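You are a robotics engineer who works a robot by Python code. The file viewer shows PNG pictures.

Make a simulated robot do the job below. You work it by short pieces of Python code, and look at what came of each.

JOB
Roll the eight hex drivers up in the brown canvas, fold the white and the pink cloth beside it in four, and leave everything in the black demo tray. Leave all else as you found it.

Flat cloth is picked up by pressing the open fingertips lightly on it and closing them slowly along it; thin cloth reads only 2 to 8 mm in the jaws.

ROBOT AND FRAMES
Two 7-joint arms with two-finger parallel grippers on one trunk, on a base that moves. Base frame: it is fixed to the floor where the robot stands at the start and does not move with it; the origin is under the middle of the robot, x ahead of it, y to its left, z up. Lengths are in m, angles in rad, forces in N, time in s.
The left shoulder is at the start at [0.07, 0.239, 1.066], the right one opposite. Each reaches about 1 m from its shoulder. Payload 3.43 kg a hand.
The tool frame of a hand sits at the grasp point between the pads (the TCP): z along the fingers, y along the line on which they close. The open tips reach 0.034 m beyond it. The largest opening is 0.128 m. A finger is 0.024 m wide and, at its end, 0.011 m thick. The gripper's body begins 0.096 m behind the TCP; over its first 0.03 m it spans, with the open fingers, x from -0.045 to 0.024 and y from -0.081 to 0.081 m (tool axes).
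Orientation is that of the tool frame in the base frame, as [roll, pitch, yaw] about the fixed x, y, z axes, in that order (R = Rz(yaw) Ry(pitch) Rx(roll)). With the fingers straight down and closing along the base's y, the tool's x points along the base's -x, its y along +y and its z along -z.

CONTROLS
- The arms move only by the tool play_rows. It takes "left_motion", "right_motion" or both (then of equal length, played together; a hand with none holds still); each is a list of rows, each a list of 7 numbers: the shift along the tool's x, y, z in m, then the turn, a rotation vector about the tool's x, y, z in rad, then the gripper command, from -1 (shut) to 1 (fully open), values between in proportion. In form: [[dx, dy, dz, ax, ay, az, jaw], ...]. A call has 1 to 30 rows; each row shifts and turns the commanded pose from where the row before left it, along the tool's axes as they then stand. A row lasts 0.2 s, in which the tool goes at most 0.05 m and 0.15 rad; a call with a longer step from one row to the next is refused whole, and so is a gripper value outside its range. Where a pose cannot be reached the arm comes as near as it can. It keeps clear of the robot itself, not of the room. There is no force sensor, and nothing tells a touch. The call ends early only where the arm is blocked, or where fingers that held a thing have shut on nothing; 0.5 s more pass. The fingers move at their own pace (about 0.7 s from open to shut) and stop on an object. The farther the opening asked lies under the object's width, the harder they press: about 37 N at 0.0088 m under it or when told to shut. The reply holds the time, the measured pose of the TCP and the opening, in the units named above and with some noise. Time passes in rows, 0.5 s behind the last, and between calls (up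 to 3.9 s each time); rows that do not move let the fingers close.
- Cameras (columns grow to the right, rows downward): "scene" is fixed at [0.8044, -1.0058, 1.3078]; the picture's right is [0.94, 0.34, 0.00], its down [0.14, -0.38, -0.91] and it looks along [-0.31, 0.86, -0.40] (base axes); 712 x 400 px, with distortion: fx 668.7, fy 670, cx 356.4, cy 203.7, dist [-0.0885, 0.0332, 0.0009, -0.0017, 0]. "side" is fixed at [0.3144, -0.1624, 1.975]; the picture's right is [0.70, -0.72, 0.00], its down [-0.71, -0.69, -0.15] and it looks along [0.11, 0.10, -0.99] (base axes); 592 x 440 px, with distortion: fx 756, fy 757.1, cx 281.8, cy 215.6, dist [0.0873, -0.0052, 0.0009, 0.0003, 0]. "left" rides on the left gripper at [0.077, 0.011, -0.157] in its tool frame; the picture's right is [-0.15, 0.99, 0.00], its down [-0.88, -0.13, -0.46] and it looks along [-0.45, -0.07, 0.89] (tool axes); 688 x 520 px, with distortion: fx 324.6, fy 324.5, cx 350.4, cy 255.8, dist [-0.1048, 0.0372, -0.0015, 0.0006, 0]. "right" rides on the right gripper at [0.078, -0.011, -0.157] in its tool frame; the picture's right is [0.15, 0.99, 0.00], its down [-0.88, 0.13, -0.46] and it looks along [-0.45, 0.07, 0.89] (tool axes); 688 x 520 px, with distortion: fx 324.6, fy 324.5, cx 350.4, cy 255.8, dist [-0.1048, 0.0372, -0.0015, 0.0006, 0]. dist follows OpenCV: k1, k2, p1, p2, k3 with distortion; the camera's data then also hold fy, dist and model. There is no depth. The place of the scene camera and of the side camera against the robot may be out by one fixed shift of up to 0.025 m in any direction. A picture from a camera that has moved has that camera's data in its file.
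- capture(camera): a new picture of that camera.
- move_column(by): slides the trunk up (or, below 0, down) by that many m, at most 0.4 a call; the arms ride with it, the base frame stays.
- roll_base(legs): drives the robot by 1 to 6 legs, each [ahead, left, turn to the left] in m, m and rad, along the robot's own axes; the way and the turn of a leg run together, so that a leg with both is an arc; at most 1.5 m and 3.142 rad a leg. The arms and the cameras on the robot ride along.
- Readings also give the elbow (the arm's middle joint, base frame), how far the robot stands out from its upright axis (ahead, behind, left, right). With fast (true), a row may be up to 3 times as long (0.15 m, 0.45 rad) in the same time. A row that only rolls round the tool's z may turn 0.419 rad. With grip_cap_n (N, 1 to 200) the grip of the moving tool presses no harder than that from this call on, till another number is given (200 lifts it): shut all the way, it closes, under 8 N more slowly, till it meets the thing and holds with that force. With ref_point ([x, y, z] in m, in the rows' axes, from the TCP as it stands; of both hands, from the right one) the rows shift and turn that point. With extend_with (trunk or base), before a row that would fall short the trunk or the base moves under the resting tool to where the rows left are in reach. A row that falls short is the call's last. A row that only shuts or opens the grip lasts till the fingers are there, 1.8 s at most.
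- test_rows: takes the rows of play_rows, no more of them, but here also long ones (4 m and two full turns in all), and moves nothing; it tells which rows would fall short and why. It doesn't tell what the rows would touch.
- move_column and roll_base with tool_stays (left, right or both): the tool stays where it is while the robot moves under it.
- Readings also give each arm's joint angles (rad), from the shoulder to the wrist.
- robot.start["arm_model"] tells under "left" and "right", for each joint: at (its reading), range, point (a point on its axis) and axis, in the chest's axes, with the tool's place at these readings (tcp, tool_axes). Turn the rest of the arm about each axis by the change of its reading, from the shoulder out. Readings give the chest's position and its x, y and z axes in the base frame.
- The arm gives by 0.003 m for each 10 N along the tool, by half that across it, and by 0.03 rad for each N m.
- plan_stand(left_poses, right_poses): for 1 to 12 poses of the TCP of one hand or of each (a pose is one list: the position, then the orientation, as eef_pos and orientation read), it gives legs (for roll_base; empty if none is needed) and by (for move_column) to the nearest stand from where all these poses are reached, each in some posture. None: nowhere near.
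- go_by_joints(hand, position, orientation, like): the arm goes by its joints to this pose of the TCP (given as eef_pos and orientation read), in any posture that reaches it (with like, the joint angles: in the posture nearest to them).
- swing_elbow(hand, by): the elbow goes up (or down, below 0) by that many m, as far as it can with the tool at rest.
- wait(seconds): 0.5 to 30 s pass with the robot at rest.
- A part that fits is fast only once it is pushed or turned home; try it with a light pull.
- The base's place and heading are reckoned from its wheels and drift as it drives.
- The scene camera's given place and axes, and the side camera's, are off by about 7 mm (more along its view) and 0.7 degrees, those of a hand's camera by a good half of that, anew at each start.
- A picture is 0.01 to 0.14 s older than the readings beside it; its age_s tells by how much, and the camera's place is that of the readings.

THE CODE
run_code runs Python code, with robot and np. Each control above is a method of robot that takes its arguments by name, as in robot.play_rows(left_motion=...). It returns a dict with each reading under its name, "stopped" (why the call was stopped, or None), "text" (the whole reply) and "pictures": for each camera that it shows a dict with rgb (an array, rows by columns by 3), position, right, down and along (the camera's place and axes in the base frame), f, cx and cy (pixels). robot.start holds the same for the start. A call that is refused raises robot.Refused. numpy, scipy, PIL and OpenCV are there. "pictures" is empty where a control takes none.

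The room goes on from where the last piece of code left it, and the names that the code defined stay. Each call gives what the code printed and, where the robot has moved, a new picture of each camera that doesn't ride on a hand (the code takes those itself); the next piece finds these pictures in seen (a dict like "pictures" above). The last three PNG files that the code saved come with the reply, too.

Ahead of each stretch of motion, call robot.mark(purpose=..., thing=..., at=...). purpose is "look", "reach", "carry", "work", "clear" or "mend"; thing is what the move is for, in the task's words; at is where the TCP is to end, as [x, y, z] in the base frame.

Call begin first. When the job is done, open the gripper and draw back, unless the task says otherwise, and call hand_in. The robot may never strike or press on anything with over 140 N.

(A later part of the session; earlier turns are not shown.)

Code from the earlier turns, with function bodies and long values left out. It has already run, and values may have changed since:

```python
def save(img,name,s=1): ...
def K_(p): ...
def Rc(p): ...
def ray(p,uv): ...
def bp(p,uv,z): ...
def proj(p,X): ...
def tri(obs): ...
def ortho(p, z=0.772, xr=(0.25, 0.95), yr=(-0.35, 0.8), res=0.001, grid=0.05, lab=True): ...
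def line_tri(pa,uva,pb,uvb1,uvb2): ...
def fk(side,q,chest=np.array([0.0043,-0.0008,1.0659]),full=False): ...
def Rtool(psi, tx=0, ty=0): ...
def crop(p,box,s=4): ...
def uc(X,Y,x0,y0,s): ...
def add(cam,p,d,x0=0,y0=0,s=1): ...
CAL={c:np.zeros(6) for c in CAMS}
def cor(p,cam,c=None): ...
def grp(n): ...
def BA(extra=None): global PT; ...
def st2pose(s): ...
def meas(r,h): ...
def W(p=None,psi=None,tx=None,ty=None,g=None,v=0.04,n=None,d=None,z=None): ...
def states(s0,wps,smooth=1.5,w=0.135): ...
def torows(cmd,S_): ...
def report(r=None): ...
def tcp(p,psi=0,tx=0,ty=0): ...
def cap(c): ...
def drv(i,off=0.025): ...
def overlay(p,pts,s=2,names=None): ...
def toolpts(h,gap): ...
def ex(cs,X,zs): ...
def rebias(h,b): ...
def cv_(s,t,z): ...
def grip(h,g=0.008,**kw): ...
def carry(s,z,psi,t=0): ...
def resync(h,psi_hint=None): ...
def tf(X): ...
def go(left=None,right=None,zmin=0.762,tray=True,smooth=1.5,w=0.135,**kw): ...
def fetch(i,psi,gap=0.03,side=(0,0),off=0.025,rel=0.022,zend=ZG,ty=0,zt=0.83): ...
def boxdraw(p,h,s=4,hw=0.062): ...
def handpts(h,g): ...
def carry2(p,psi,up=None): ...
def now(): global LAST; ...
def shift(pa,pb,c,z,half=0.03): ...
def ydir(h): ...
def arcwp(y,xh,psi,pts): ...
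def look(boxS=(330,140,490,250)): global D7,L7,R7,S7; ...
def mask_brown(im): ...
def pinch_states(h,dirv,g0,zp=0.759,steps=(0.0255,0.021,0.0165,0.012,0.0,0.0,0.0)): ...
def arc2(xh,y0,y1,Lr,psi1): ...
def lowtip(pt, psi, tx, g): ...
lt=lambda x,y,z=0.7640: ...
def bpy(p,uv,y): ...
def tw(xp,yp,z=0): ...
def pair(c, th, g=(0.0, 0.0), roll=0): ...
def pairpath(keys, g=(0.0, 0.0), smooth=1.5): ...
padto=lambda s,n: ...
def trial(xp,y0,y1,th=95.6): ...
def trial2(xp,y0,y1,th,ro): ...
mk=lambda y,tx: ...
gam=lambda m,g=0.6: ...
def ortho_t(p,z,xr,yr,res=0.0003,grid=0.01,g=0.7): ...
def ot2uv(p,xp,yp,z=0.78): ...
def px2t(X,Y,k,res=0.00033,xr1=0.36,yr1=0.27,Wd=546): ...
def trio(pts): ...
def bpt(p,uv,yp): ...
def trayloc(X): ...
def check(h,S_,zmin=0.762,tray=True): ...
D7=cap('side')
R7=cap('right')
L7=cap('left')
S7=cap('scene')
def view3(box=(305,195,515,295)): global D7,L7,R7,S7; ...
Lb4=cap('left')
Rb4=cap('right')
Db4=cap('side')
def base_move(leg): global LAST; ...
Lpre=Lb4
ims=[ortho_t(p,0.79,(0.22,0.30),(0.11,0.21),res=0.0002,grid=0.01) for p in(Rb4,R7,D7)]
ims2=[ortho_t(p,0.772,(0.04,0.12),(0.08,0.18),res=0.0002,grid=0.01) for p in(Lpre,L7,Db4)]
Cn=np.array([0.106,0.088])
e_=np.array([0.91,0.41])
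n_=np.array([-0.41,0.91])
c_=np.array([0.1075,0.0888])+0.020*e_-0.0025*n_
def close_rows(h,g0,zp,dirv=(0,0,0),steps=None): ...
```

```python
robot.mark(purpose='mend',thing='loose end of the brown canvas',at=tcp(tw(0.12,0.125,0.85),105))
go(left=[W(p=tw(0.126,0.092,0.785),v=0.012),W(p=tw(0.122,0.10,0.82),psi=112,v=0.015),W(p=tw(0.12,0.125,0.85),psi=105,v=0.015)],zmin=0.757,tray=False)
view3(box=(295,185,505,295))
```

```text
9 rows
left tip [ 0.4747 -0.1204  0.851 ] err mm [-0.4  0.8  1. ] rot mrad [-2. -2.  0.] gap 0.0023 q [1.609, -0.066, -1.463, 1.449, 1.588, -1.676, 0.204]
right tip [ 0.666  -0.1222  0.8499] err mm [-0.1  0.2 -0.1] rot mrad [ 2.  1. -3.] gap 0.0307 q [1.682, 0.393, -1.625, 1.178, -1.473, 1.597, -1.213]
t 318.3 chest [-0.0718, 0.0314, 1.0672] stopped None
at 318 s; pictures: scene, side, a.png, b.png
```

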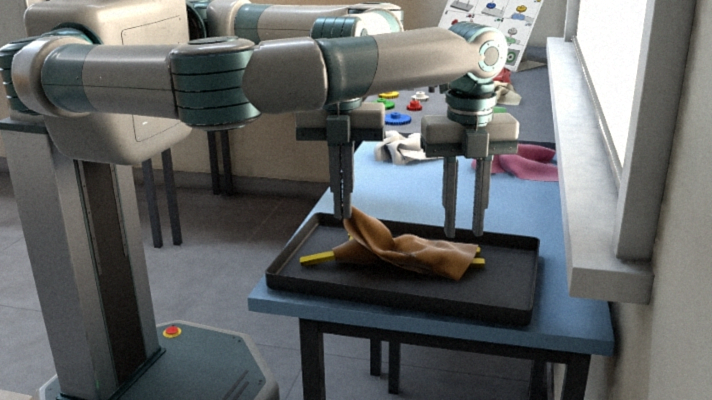

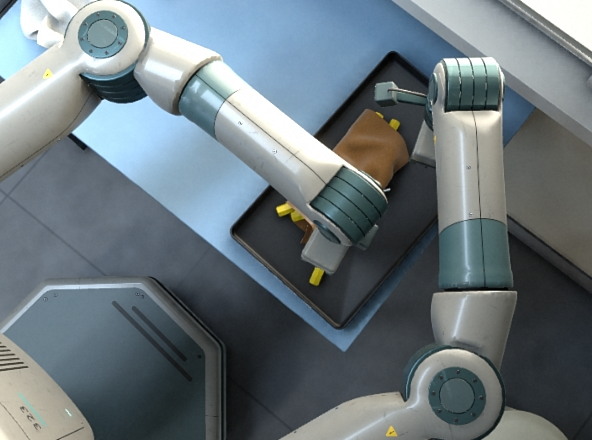

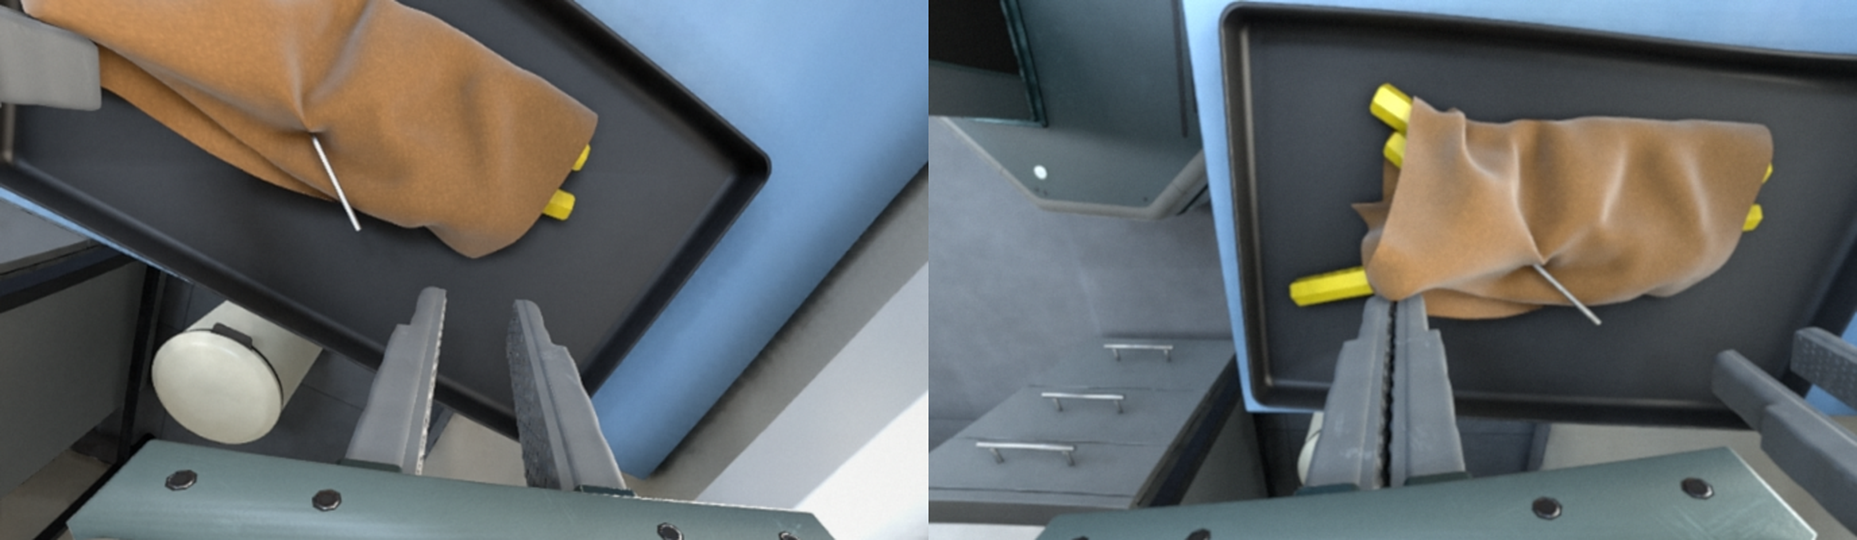

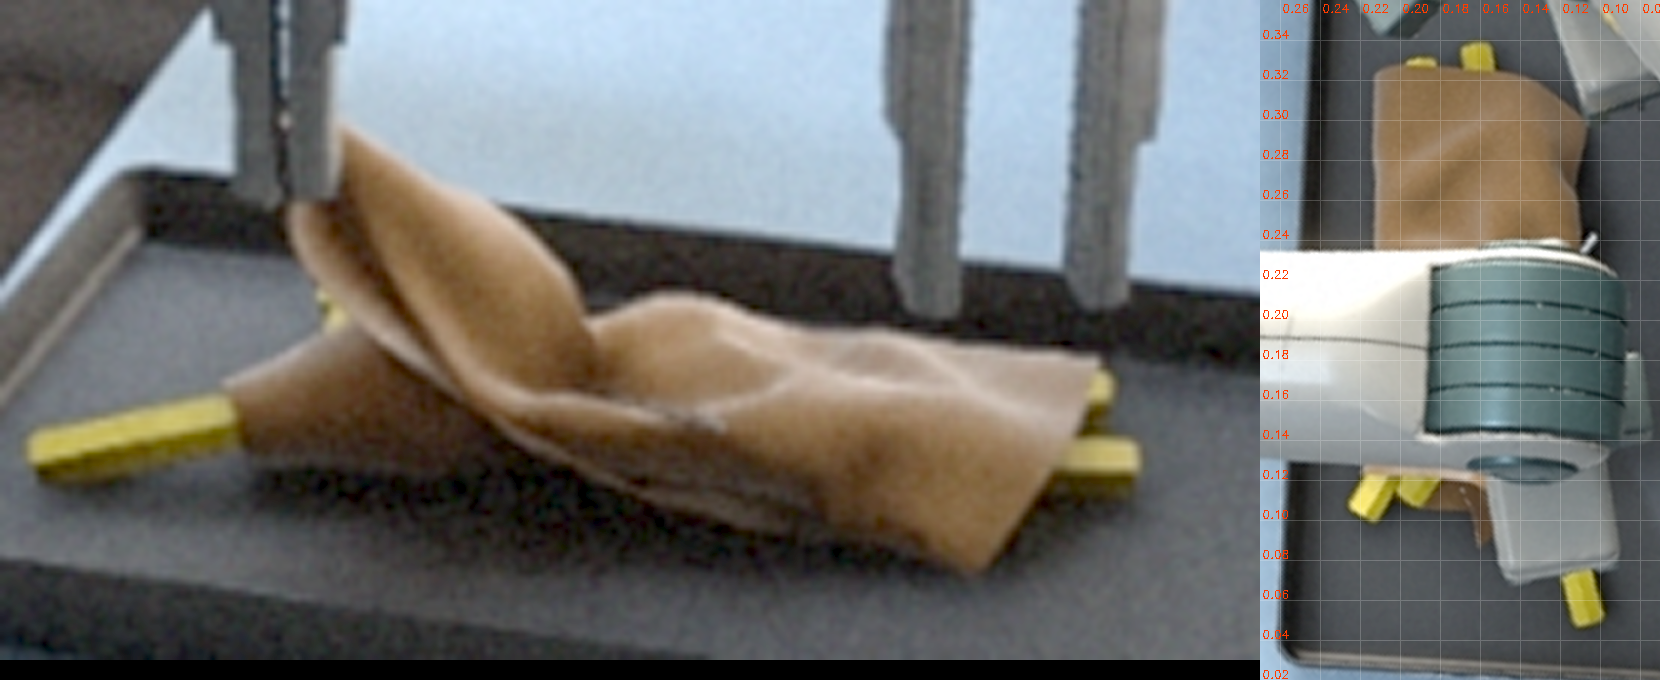

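```python
def A2(X,Y):  # a.png (1.35x, right|left) -> camera, uv
    x=(X+.5)/1.35-.5; y=(Y+.5)/1.35-.5
    return (R7,(x,y)) if x<688 else (L7,(x-688,y))
def triA(*pts,extra=[]):
    X,e=tri([A2(*p) for p in pts]+extra); return tf(X).round(4),e
tip2=triA((359,231),(1600,323)); ent=triA((312,133),(1535,264)); print(tip2,ent)
print('far low corner',triA((475,258),(1665,296)))
print('D2 butt',tf(bp(L7,A2(1378,92)[1],0.773)))
save(np.hstack([gam(crop(R7,(60,0,460,220),3)),]),'a.png')
save(gam(crop(S7,(330,200,495,290),10)),'b.png')
```

```text
(array([0.2383, 0.1053, 0.8048]), [array([ 0.1, -0.1]), array([-0. ,  0.1])]) (array([0.1963, 0.1381, 0.7963]), [array([-0.4,  0.6]), array([ 0.2, -0.6])])
far low corner (array([0.3063, 0.1073, 0.7559]), [array([-1. ,  1.3]), array([ 0.5, -1.5])])
D2 butt [0.1056 0.2245 0.773 ]
at 318 s; pictures: a.png, b.png
```

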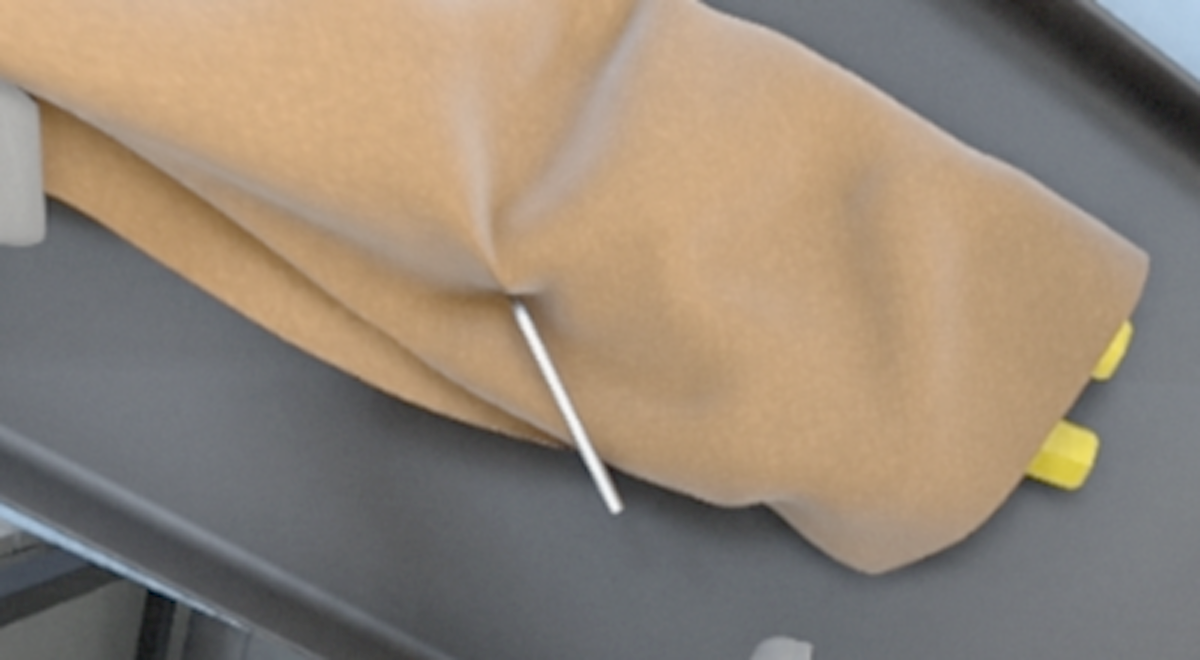

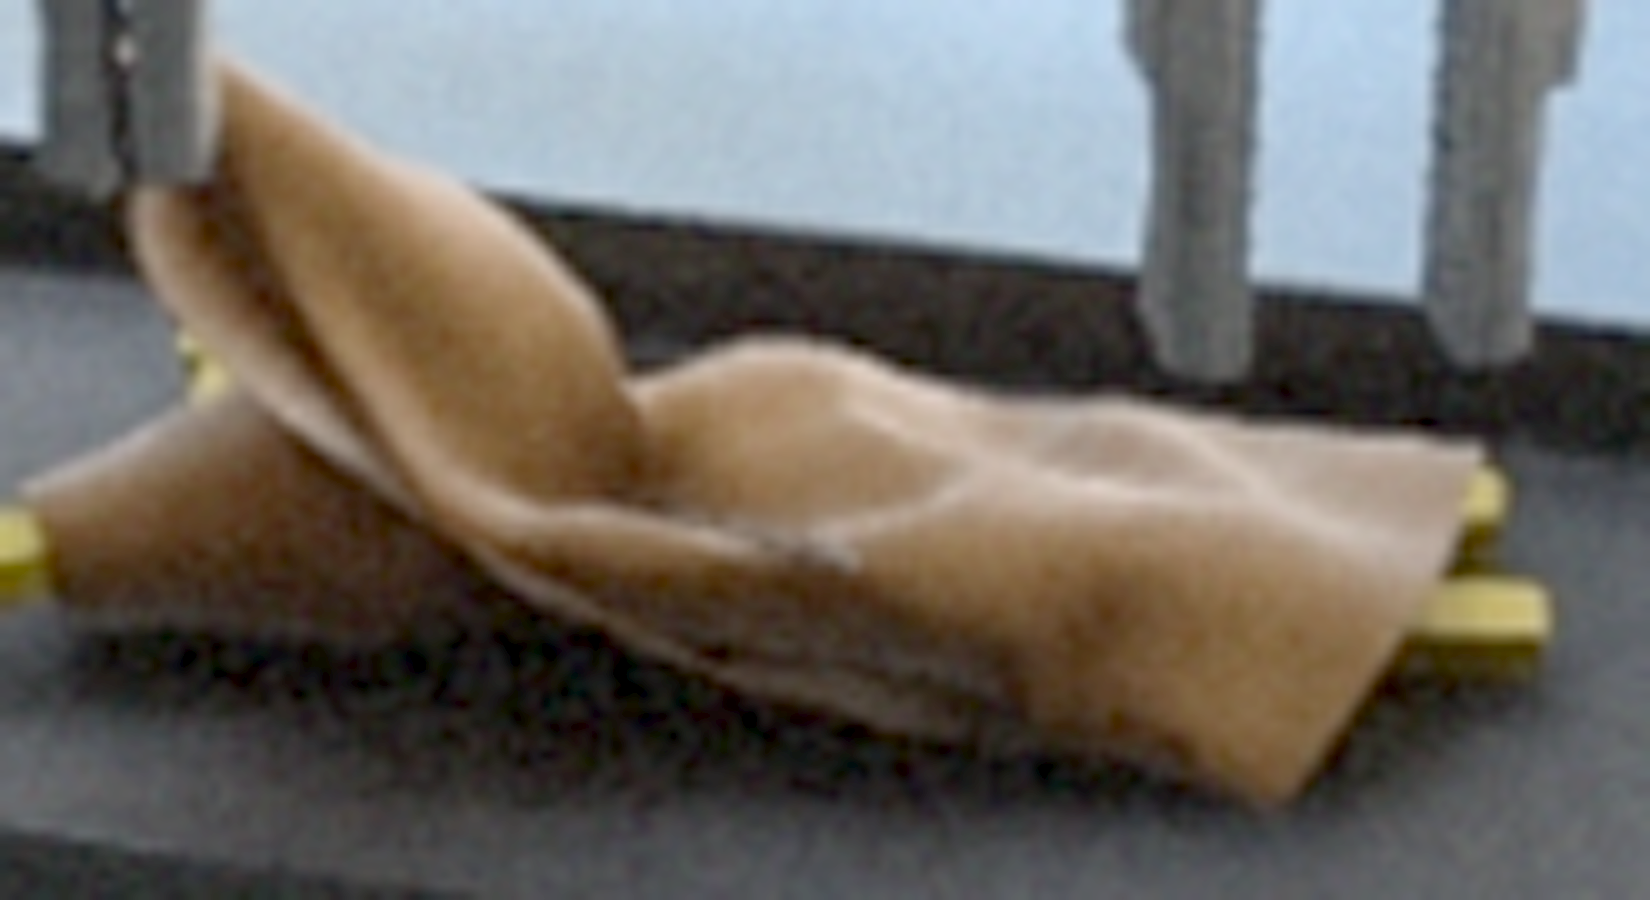

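```python
robot.mark(purpose='mend',thing='skew hex driver',at=tcp(tw(0.11,0.2205,0.768),144))
go(left=[W(p=tw(0.122,0.095,0.815),v=0.02),W(p=tw(0.122,0.070,0.775),psi=112,v=0.018),W(p=tw(0.122,0.068,0.769),v=0.008),W(d=[0,0,0.002],g=0.026,n=2),W(z=0.80,v=0.02),W(p=tw(0.112,0.13,0.835),psi=125,v=0.035),W(p=tw(0.11,0.215,0.825),psi=144,g=0.023,v=0.035),W(p=tw(0.11,0.2205,0.805),v=0.015)],zmin=0.757,tray=False,smooth=1)
view3(box=(295,185,505,295))
save(ortho_t(L7,0.773,(0.04,0.20),(0.11,0.27),res=0.0002,grid=0.01),'c.png')
```

```text
17 rows
left tip [ 0.4554 -0.0269  0.806 ] err mm [-0.4  0.4  1. ] rot mrad [-8.  1.  2.] gap 0.0224 q [1.534, 0.162, -1.492, 1.744, 1.545, -1.641, 0.948]
right tip [ 0.6658 -0.1218  0.8503] err mm [-0.3  0.6  0.3] rot mrad [ 2.  1. -3.] gap 0.0307 q [1.684, 0.391, -1.625, 1.178, -1.473, 1.597, -1.213]
t 323.0 chest [-0.072, 0.032, 1.0662] stopped None
at 323 s; pictures: scene, side, a.png, b.png, c.png
```

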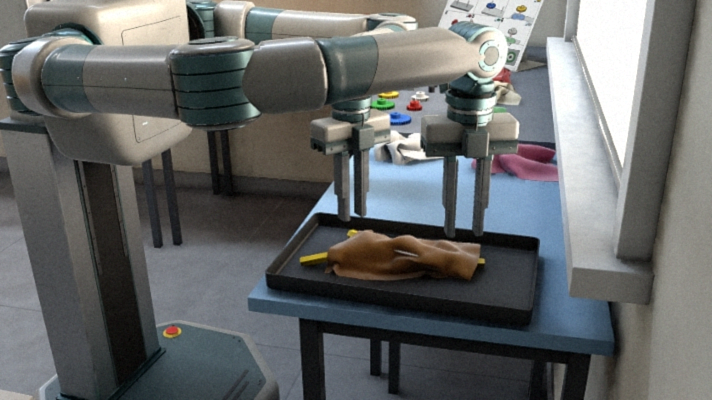

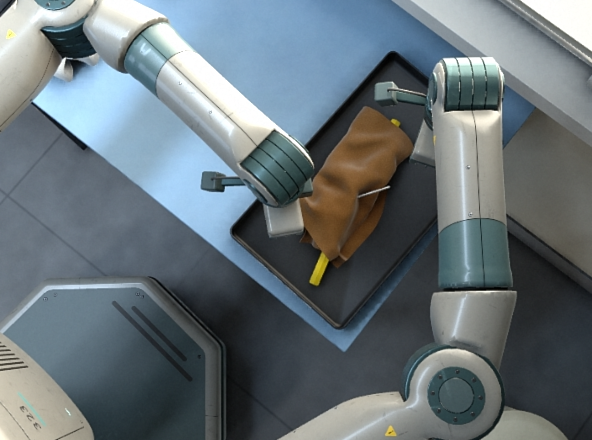

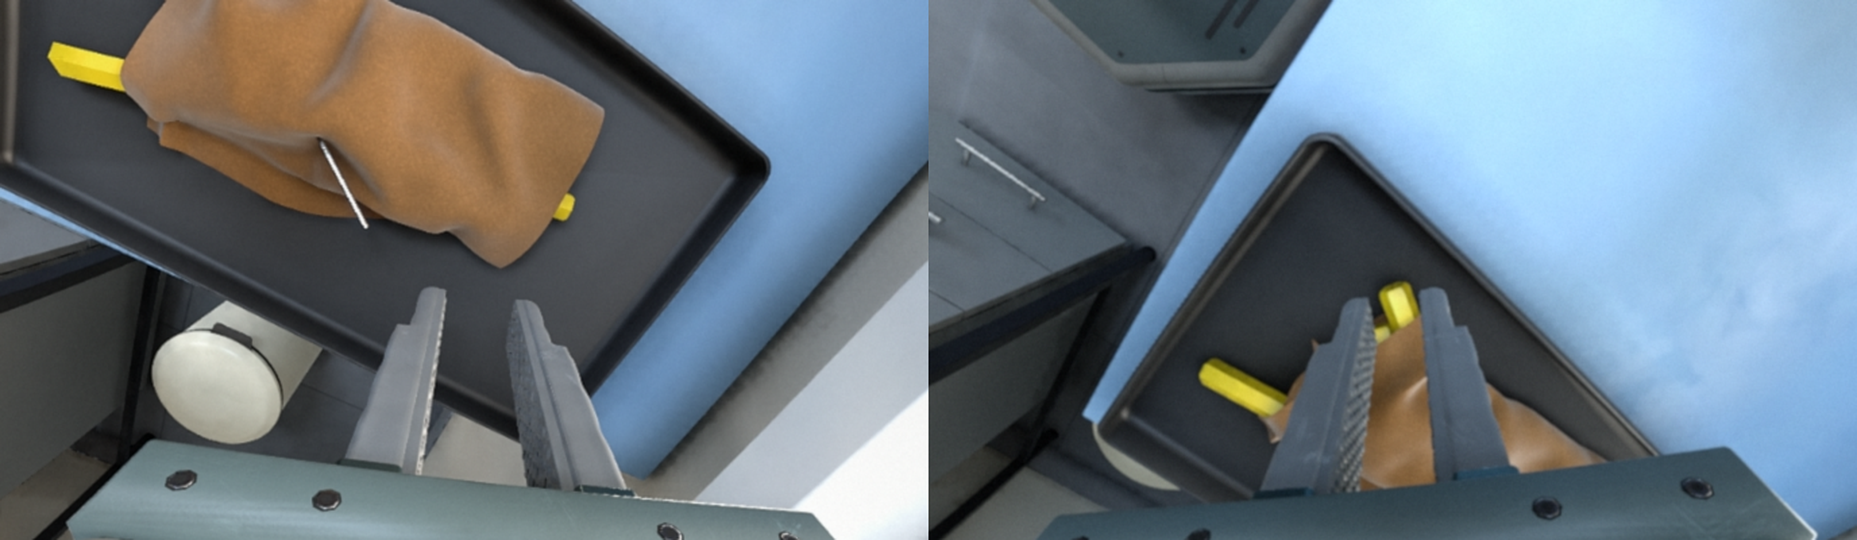

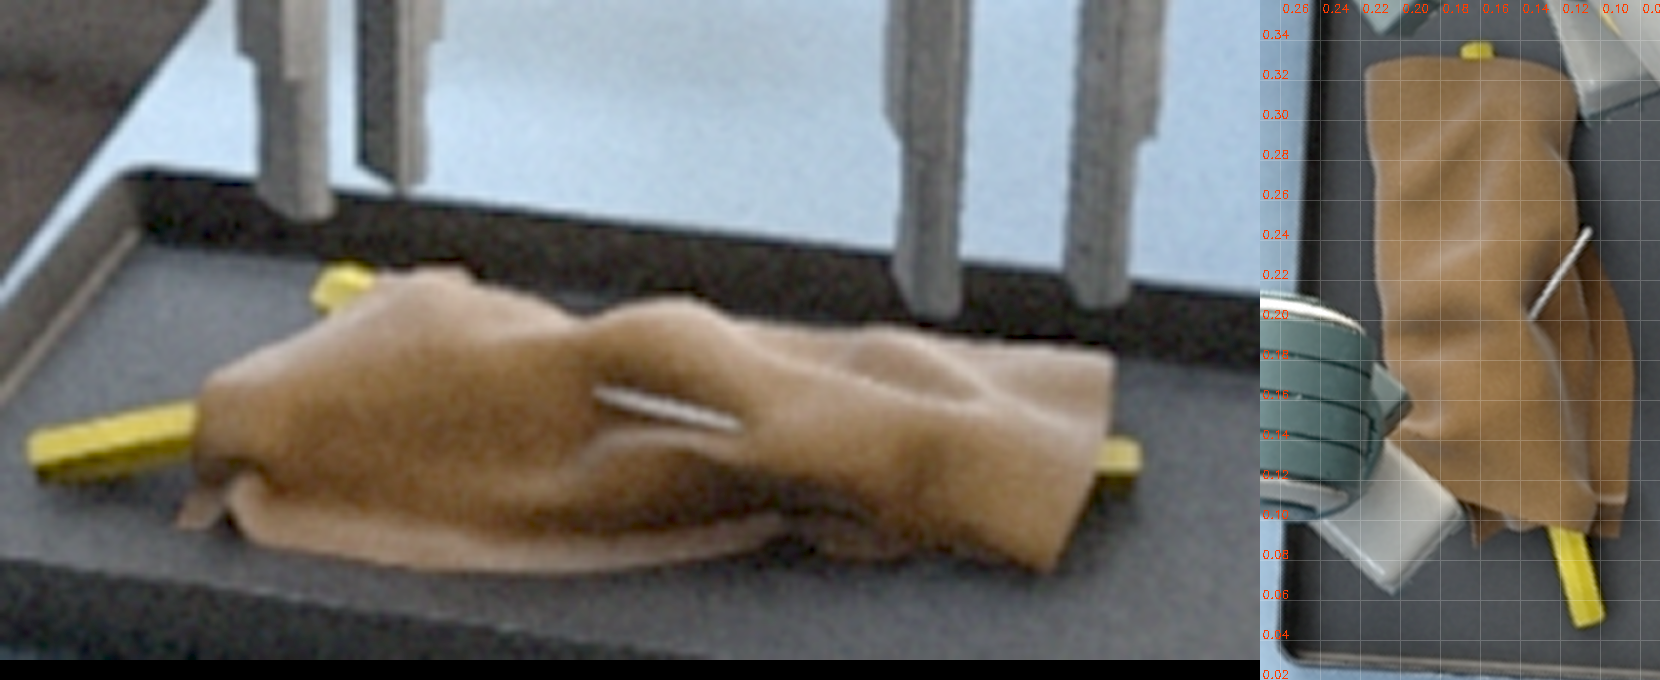

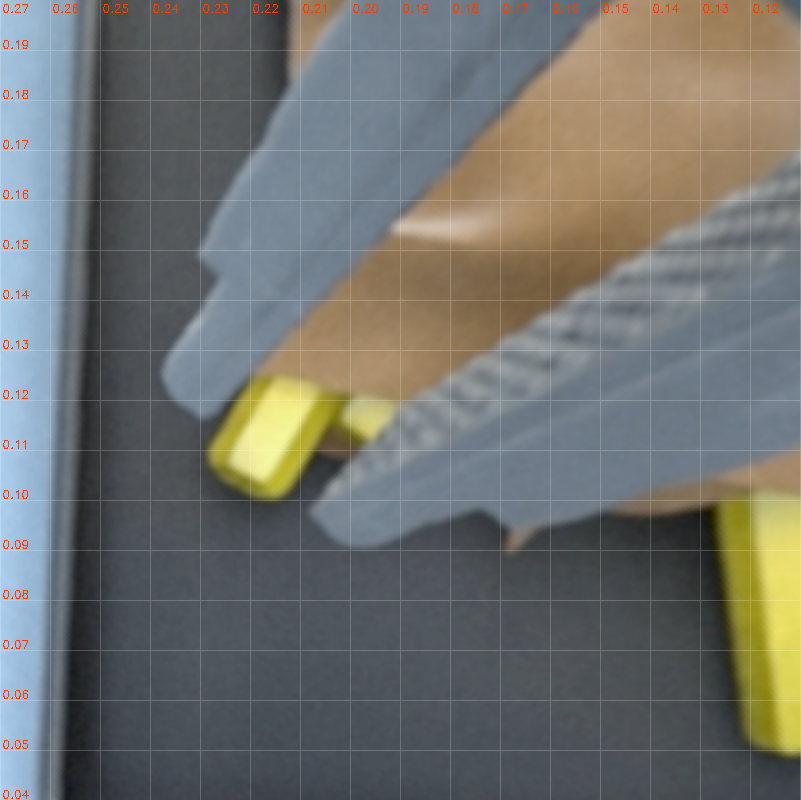

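```python
a2=np.array([0.79,-0.61]); c2=np.array([0.1085,0.218])
robot.mark(purpose='mend',thing='skew hex driver',at=tcp(tw(*c2,0.7695),148))
go(left=[W(p=tw(*(c2-0.002*a2),0.785),psi=148,tx=-6,ty=-10,g=0.022,v=0.012),W(z=0.772,v=0.01),W(p=tw(*c2,0.7695),n=1)],smooth=1,tray=False,quiet=True,zmin=0.765)
g_=grip('left',0.0,tray=False)
if g_>0.01:
    go(left=[W(p=tw(*(c2-0.008*a2),0.785),tx=-3,ty=-5,v=0.01),W(p=tw(*(c2-0.018*a2),0.797),tx=0,ty=0,v=0.01),W(p=tw(*(c2-0.085*a2),0.798),v=0.015)],tray=False)
view3(box=(295,185,505,295))
```

```text
gap 0.0139
10 rows
left tip [0.3827 0.0155 0.7986] err mm [0.2 0.3 0.6] rot mrad [-5.  3. -0.] gap 0.0139 q [1.525, 0.258, -1.503, 2.037, 1.555, -1.637, 1.213]
right tip [ 0.6659 -0.1216  0.8502] err mm [-0.2  0.8  0.2] rot mrad [ 2.  1. -3.] gap 0.0307 q [1.686, 0.391, -1.623, 1.176, -1.471, 1.6, -1.215]
t 327.8 chest [-0.0722, 0.0322, 1.0643] stopped None
at 328 s; pictures: scene, side, a.png, b.png
```

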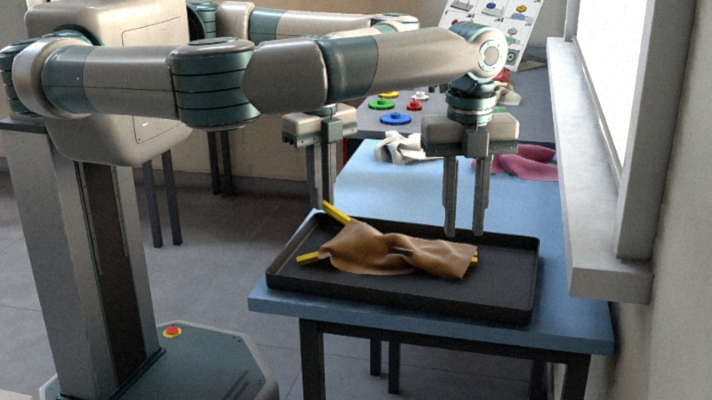

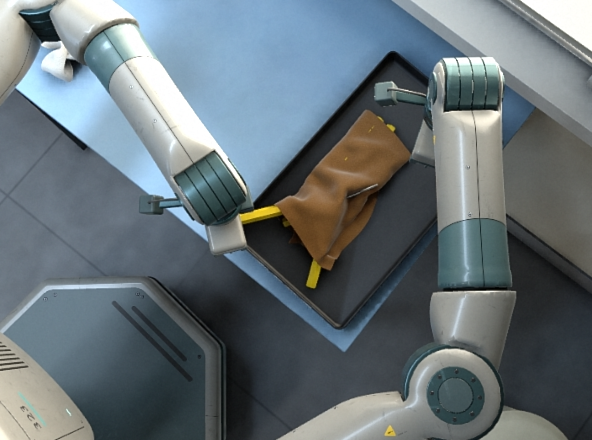

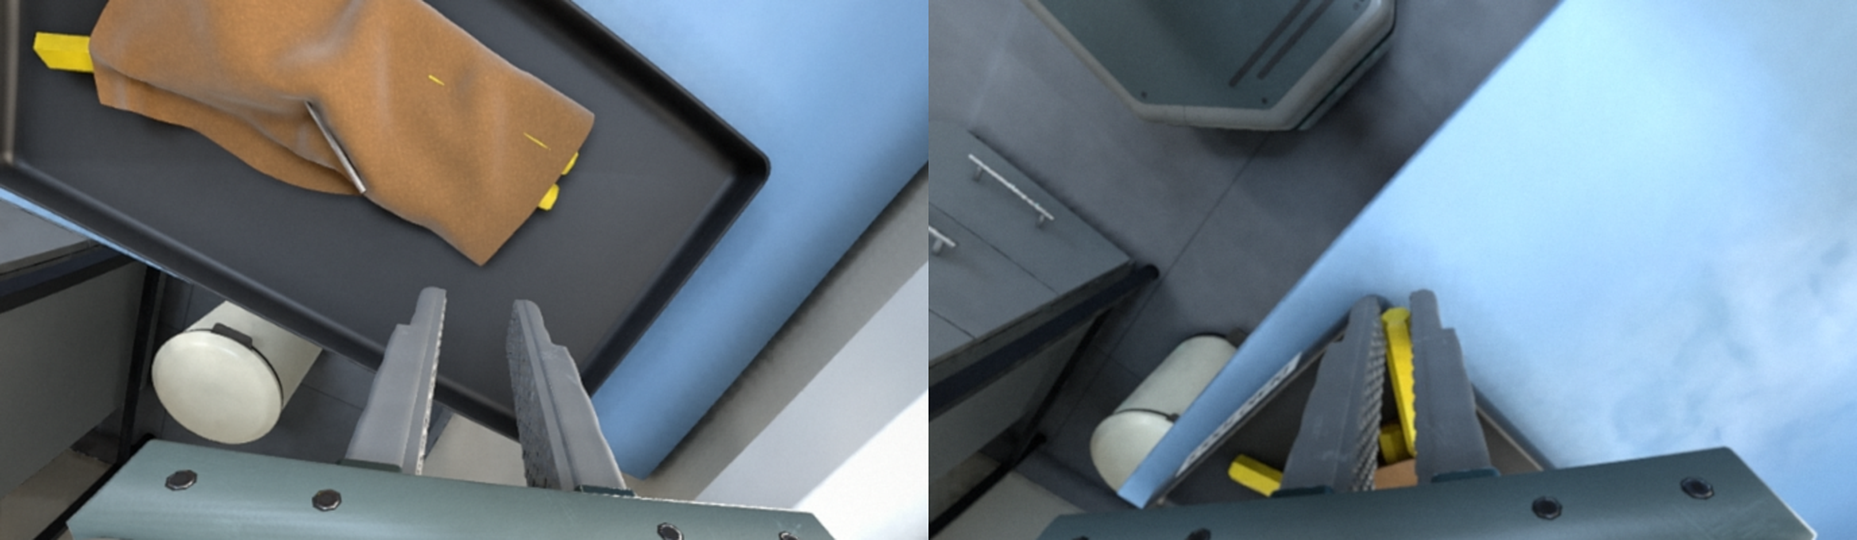

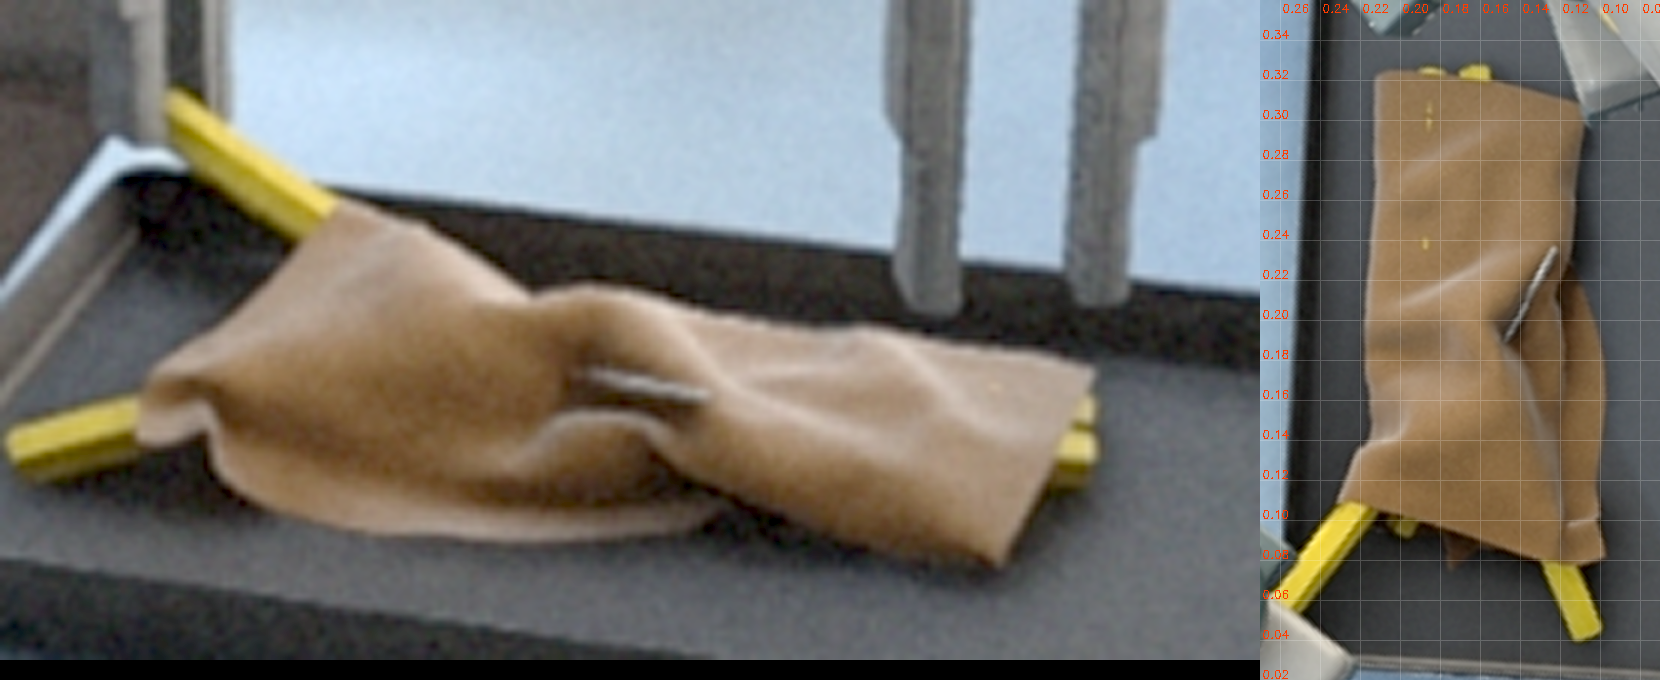

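```python
X,e=tri([(D7,ot2uv(D7,0.108,0.222)),(S7,uc(322,225,295,185,6))]); print('front',tf(X),e)
X,e=tri([(D7,ot2uv(D7,0.066,0.252)),(S7,uc(195,128,295,185,6))]); print('rear',tf(X),e)
robot.mark(purpose='mend',thing='hex driver drawn out of the roll',at=tcp(tw(0.045,0.43,0.7655),185.6))
go(left=[W(p=tw(*(c2-0.135*a2),0.803),v=0.02),W(p=tw(*(c2-0.17*a2),0.815),v=0.025),W(p=tw(0.03,0.41,0.815),psi=178,v=0.035),W(p=tw(0.045,0.43,0.79),psi=185.6,v=0.02)],tray=False)
view3(box=(295,150,505,295))
```

```text
front [0.1035 0.2195 0.7939] [array([-0.6,  1.7]), array([ 1.6, -0.3])]
rear [0.0594 0.2466 0.809 ] [array([-0.9,  2.6]), array([ 2.3, -0.4])]
12 rows
left tip [0.3706 0.1764 0.7901] err mm [-0.1  1.3  0.1] rot mrad [-1. -2. -0.] gap 0.0139 q [1.494, 0.665, -1.485, 2.285, 1.545, -1.637, 1.709]
right tip [ 0.6658 -0.121   0.8504] err mm [-0.3  1.4  0.4] rot mrad [ 2.  1. -3.] gap 0.0307 q [1.686, 0.391, -1.623, 1.175, -1.471, 1.6, -1.215]
t 330.7 chest [-0.0724, 0.033, 1.0643] stopped None
at 331 s; pictures: scene, side, a.png, b.png
```

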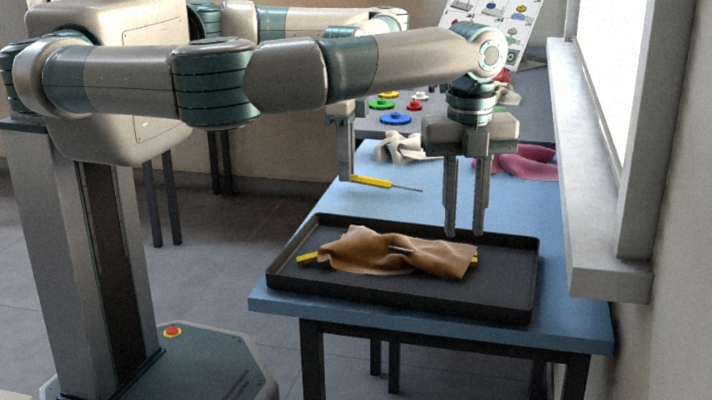

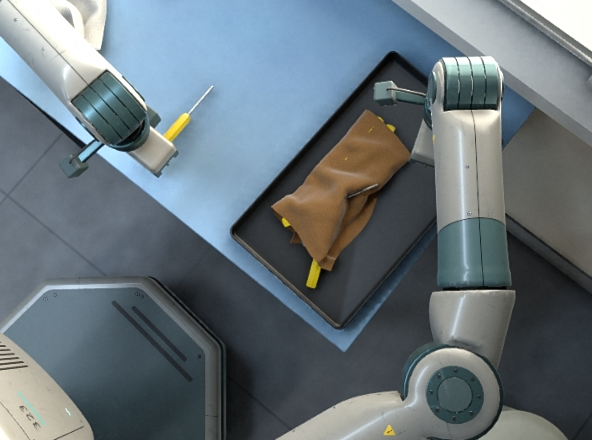

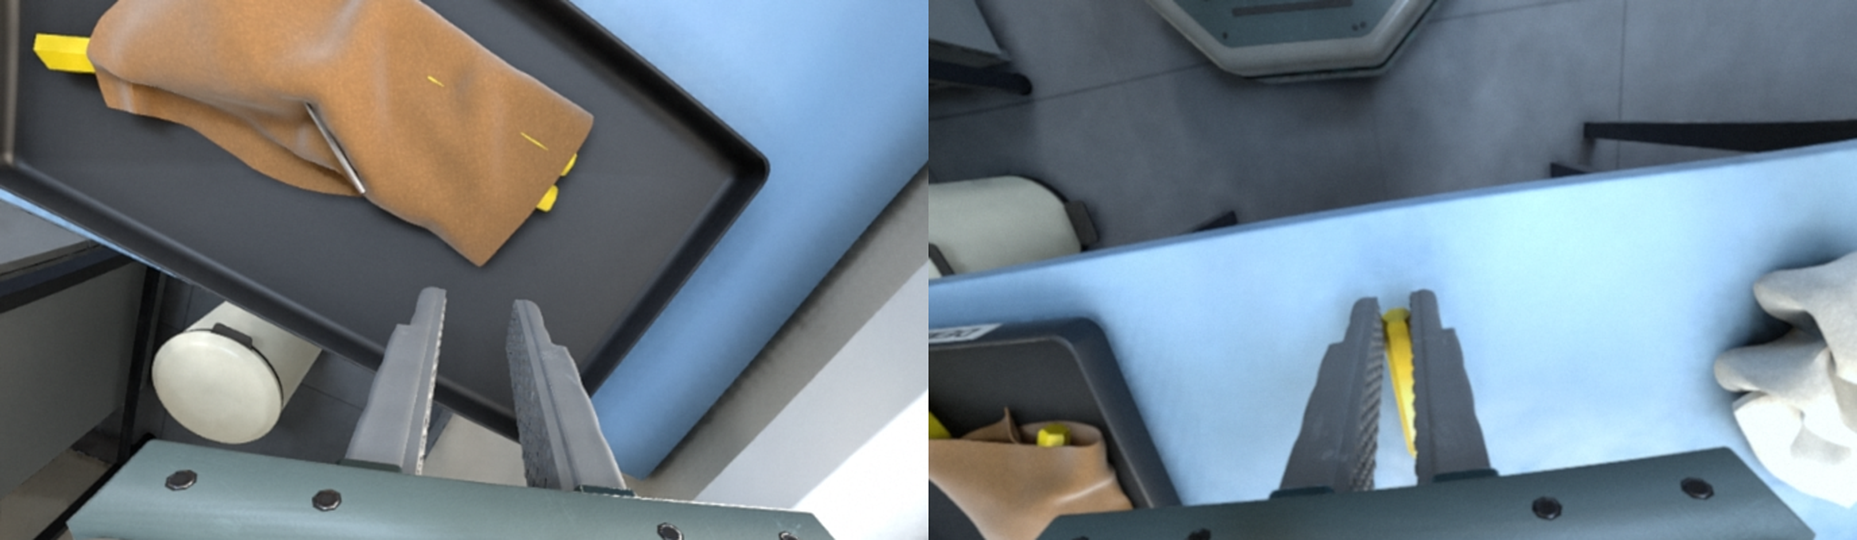

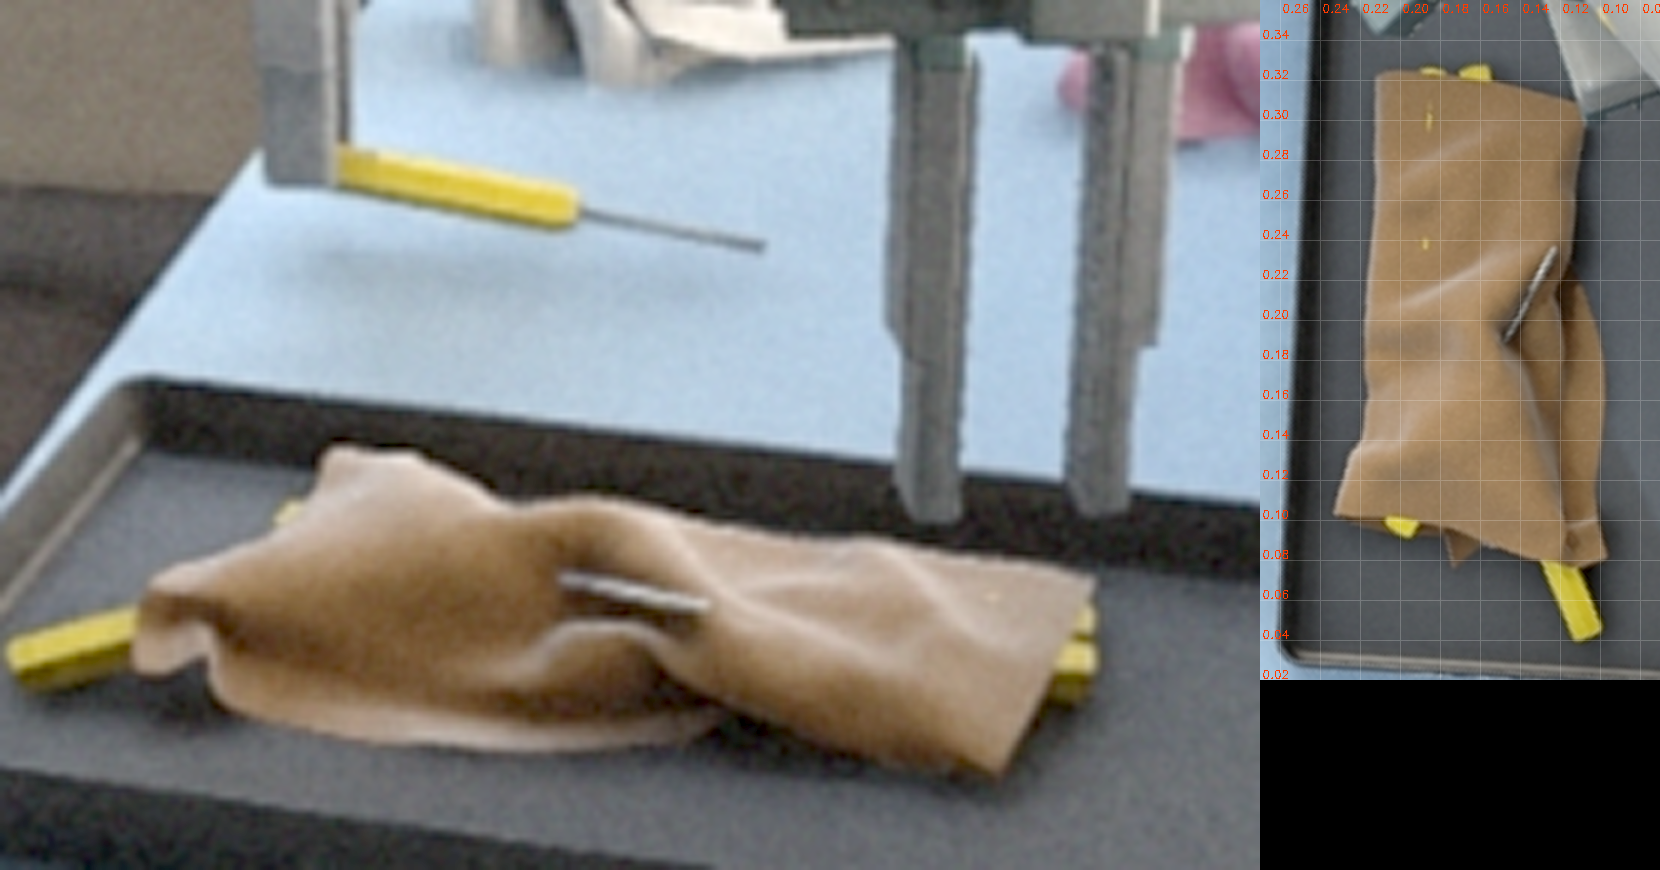

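```python
a3=np.array([0.878,-0.479]); b3=np.array([0.094,0.202]); ps3=185.6-28.6
robot.mark(purpose='mend',thing='hex driver drawn out of the roll',at=tcp(tw(0.045,0.43,0.766),185.6))
go(left=[W(p=tw(0.045,0.43,0.772),ty=-4,v=0.012),W(z=0.7645,v=0.006),W(d=[0,0,0.001],g=0.026,n=2)],quiet=True,smooth=1)
robot.mark(purpose='mend',thing='hex driver that pierces the canvas',at=tcp(tw(*b3,0.769),ps3))
go(left=[W(z=0.80,v=0.025),W(p=tw(0.06,0.28,0.825),psi=165,ty=-5,tx=-2,v=0.04),W(p=tw(*(b3-0.014*a3),0.805),psi=ps3,tx=-3,ty=-8,g=0.023,v=0.025)])
view3(box=(295,150,505,295))
save(ortho_t(L7,0.775,(0.04,0.20),(0.11,0.27),res=0.0002,grid=0.01),'c.png')
```

```text
10 rows
left tip [ 0.4288 -0.0413  0.8055] err mm [0.1 0.1 0.5] rot mrad [2. 0. 5.] gap 0.0231 q [1.541, 0.155, -1.52, 1.929, 1.407, -1.604, 1.363]
right tip [ 0.6658 -0.1218  0.8502] err mm [-0.3  0.6  0.2] rot mrad [ 2.  1. -3.] gap 0.0307 q [1.681, 0.391, -1.625, 1.178, -1.475, 1.595, -1.213]
t 334.8 chest [-0.0721, 0.0319, 1.0679] stopped None
at 335 s; pictures: scene, side, a.png, b.png, c.png
```

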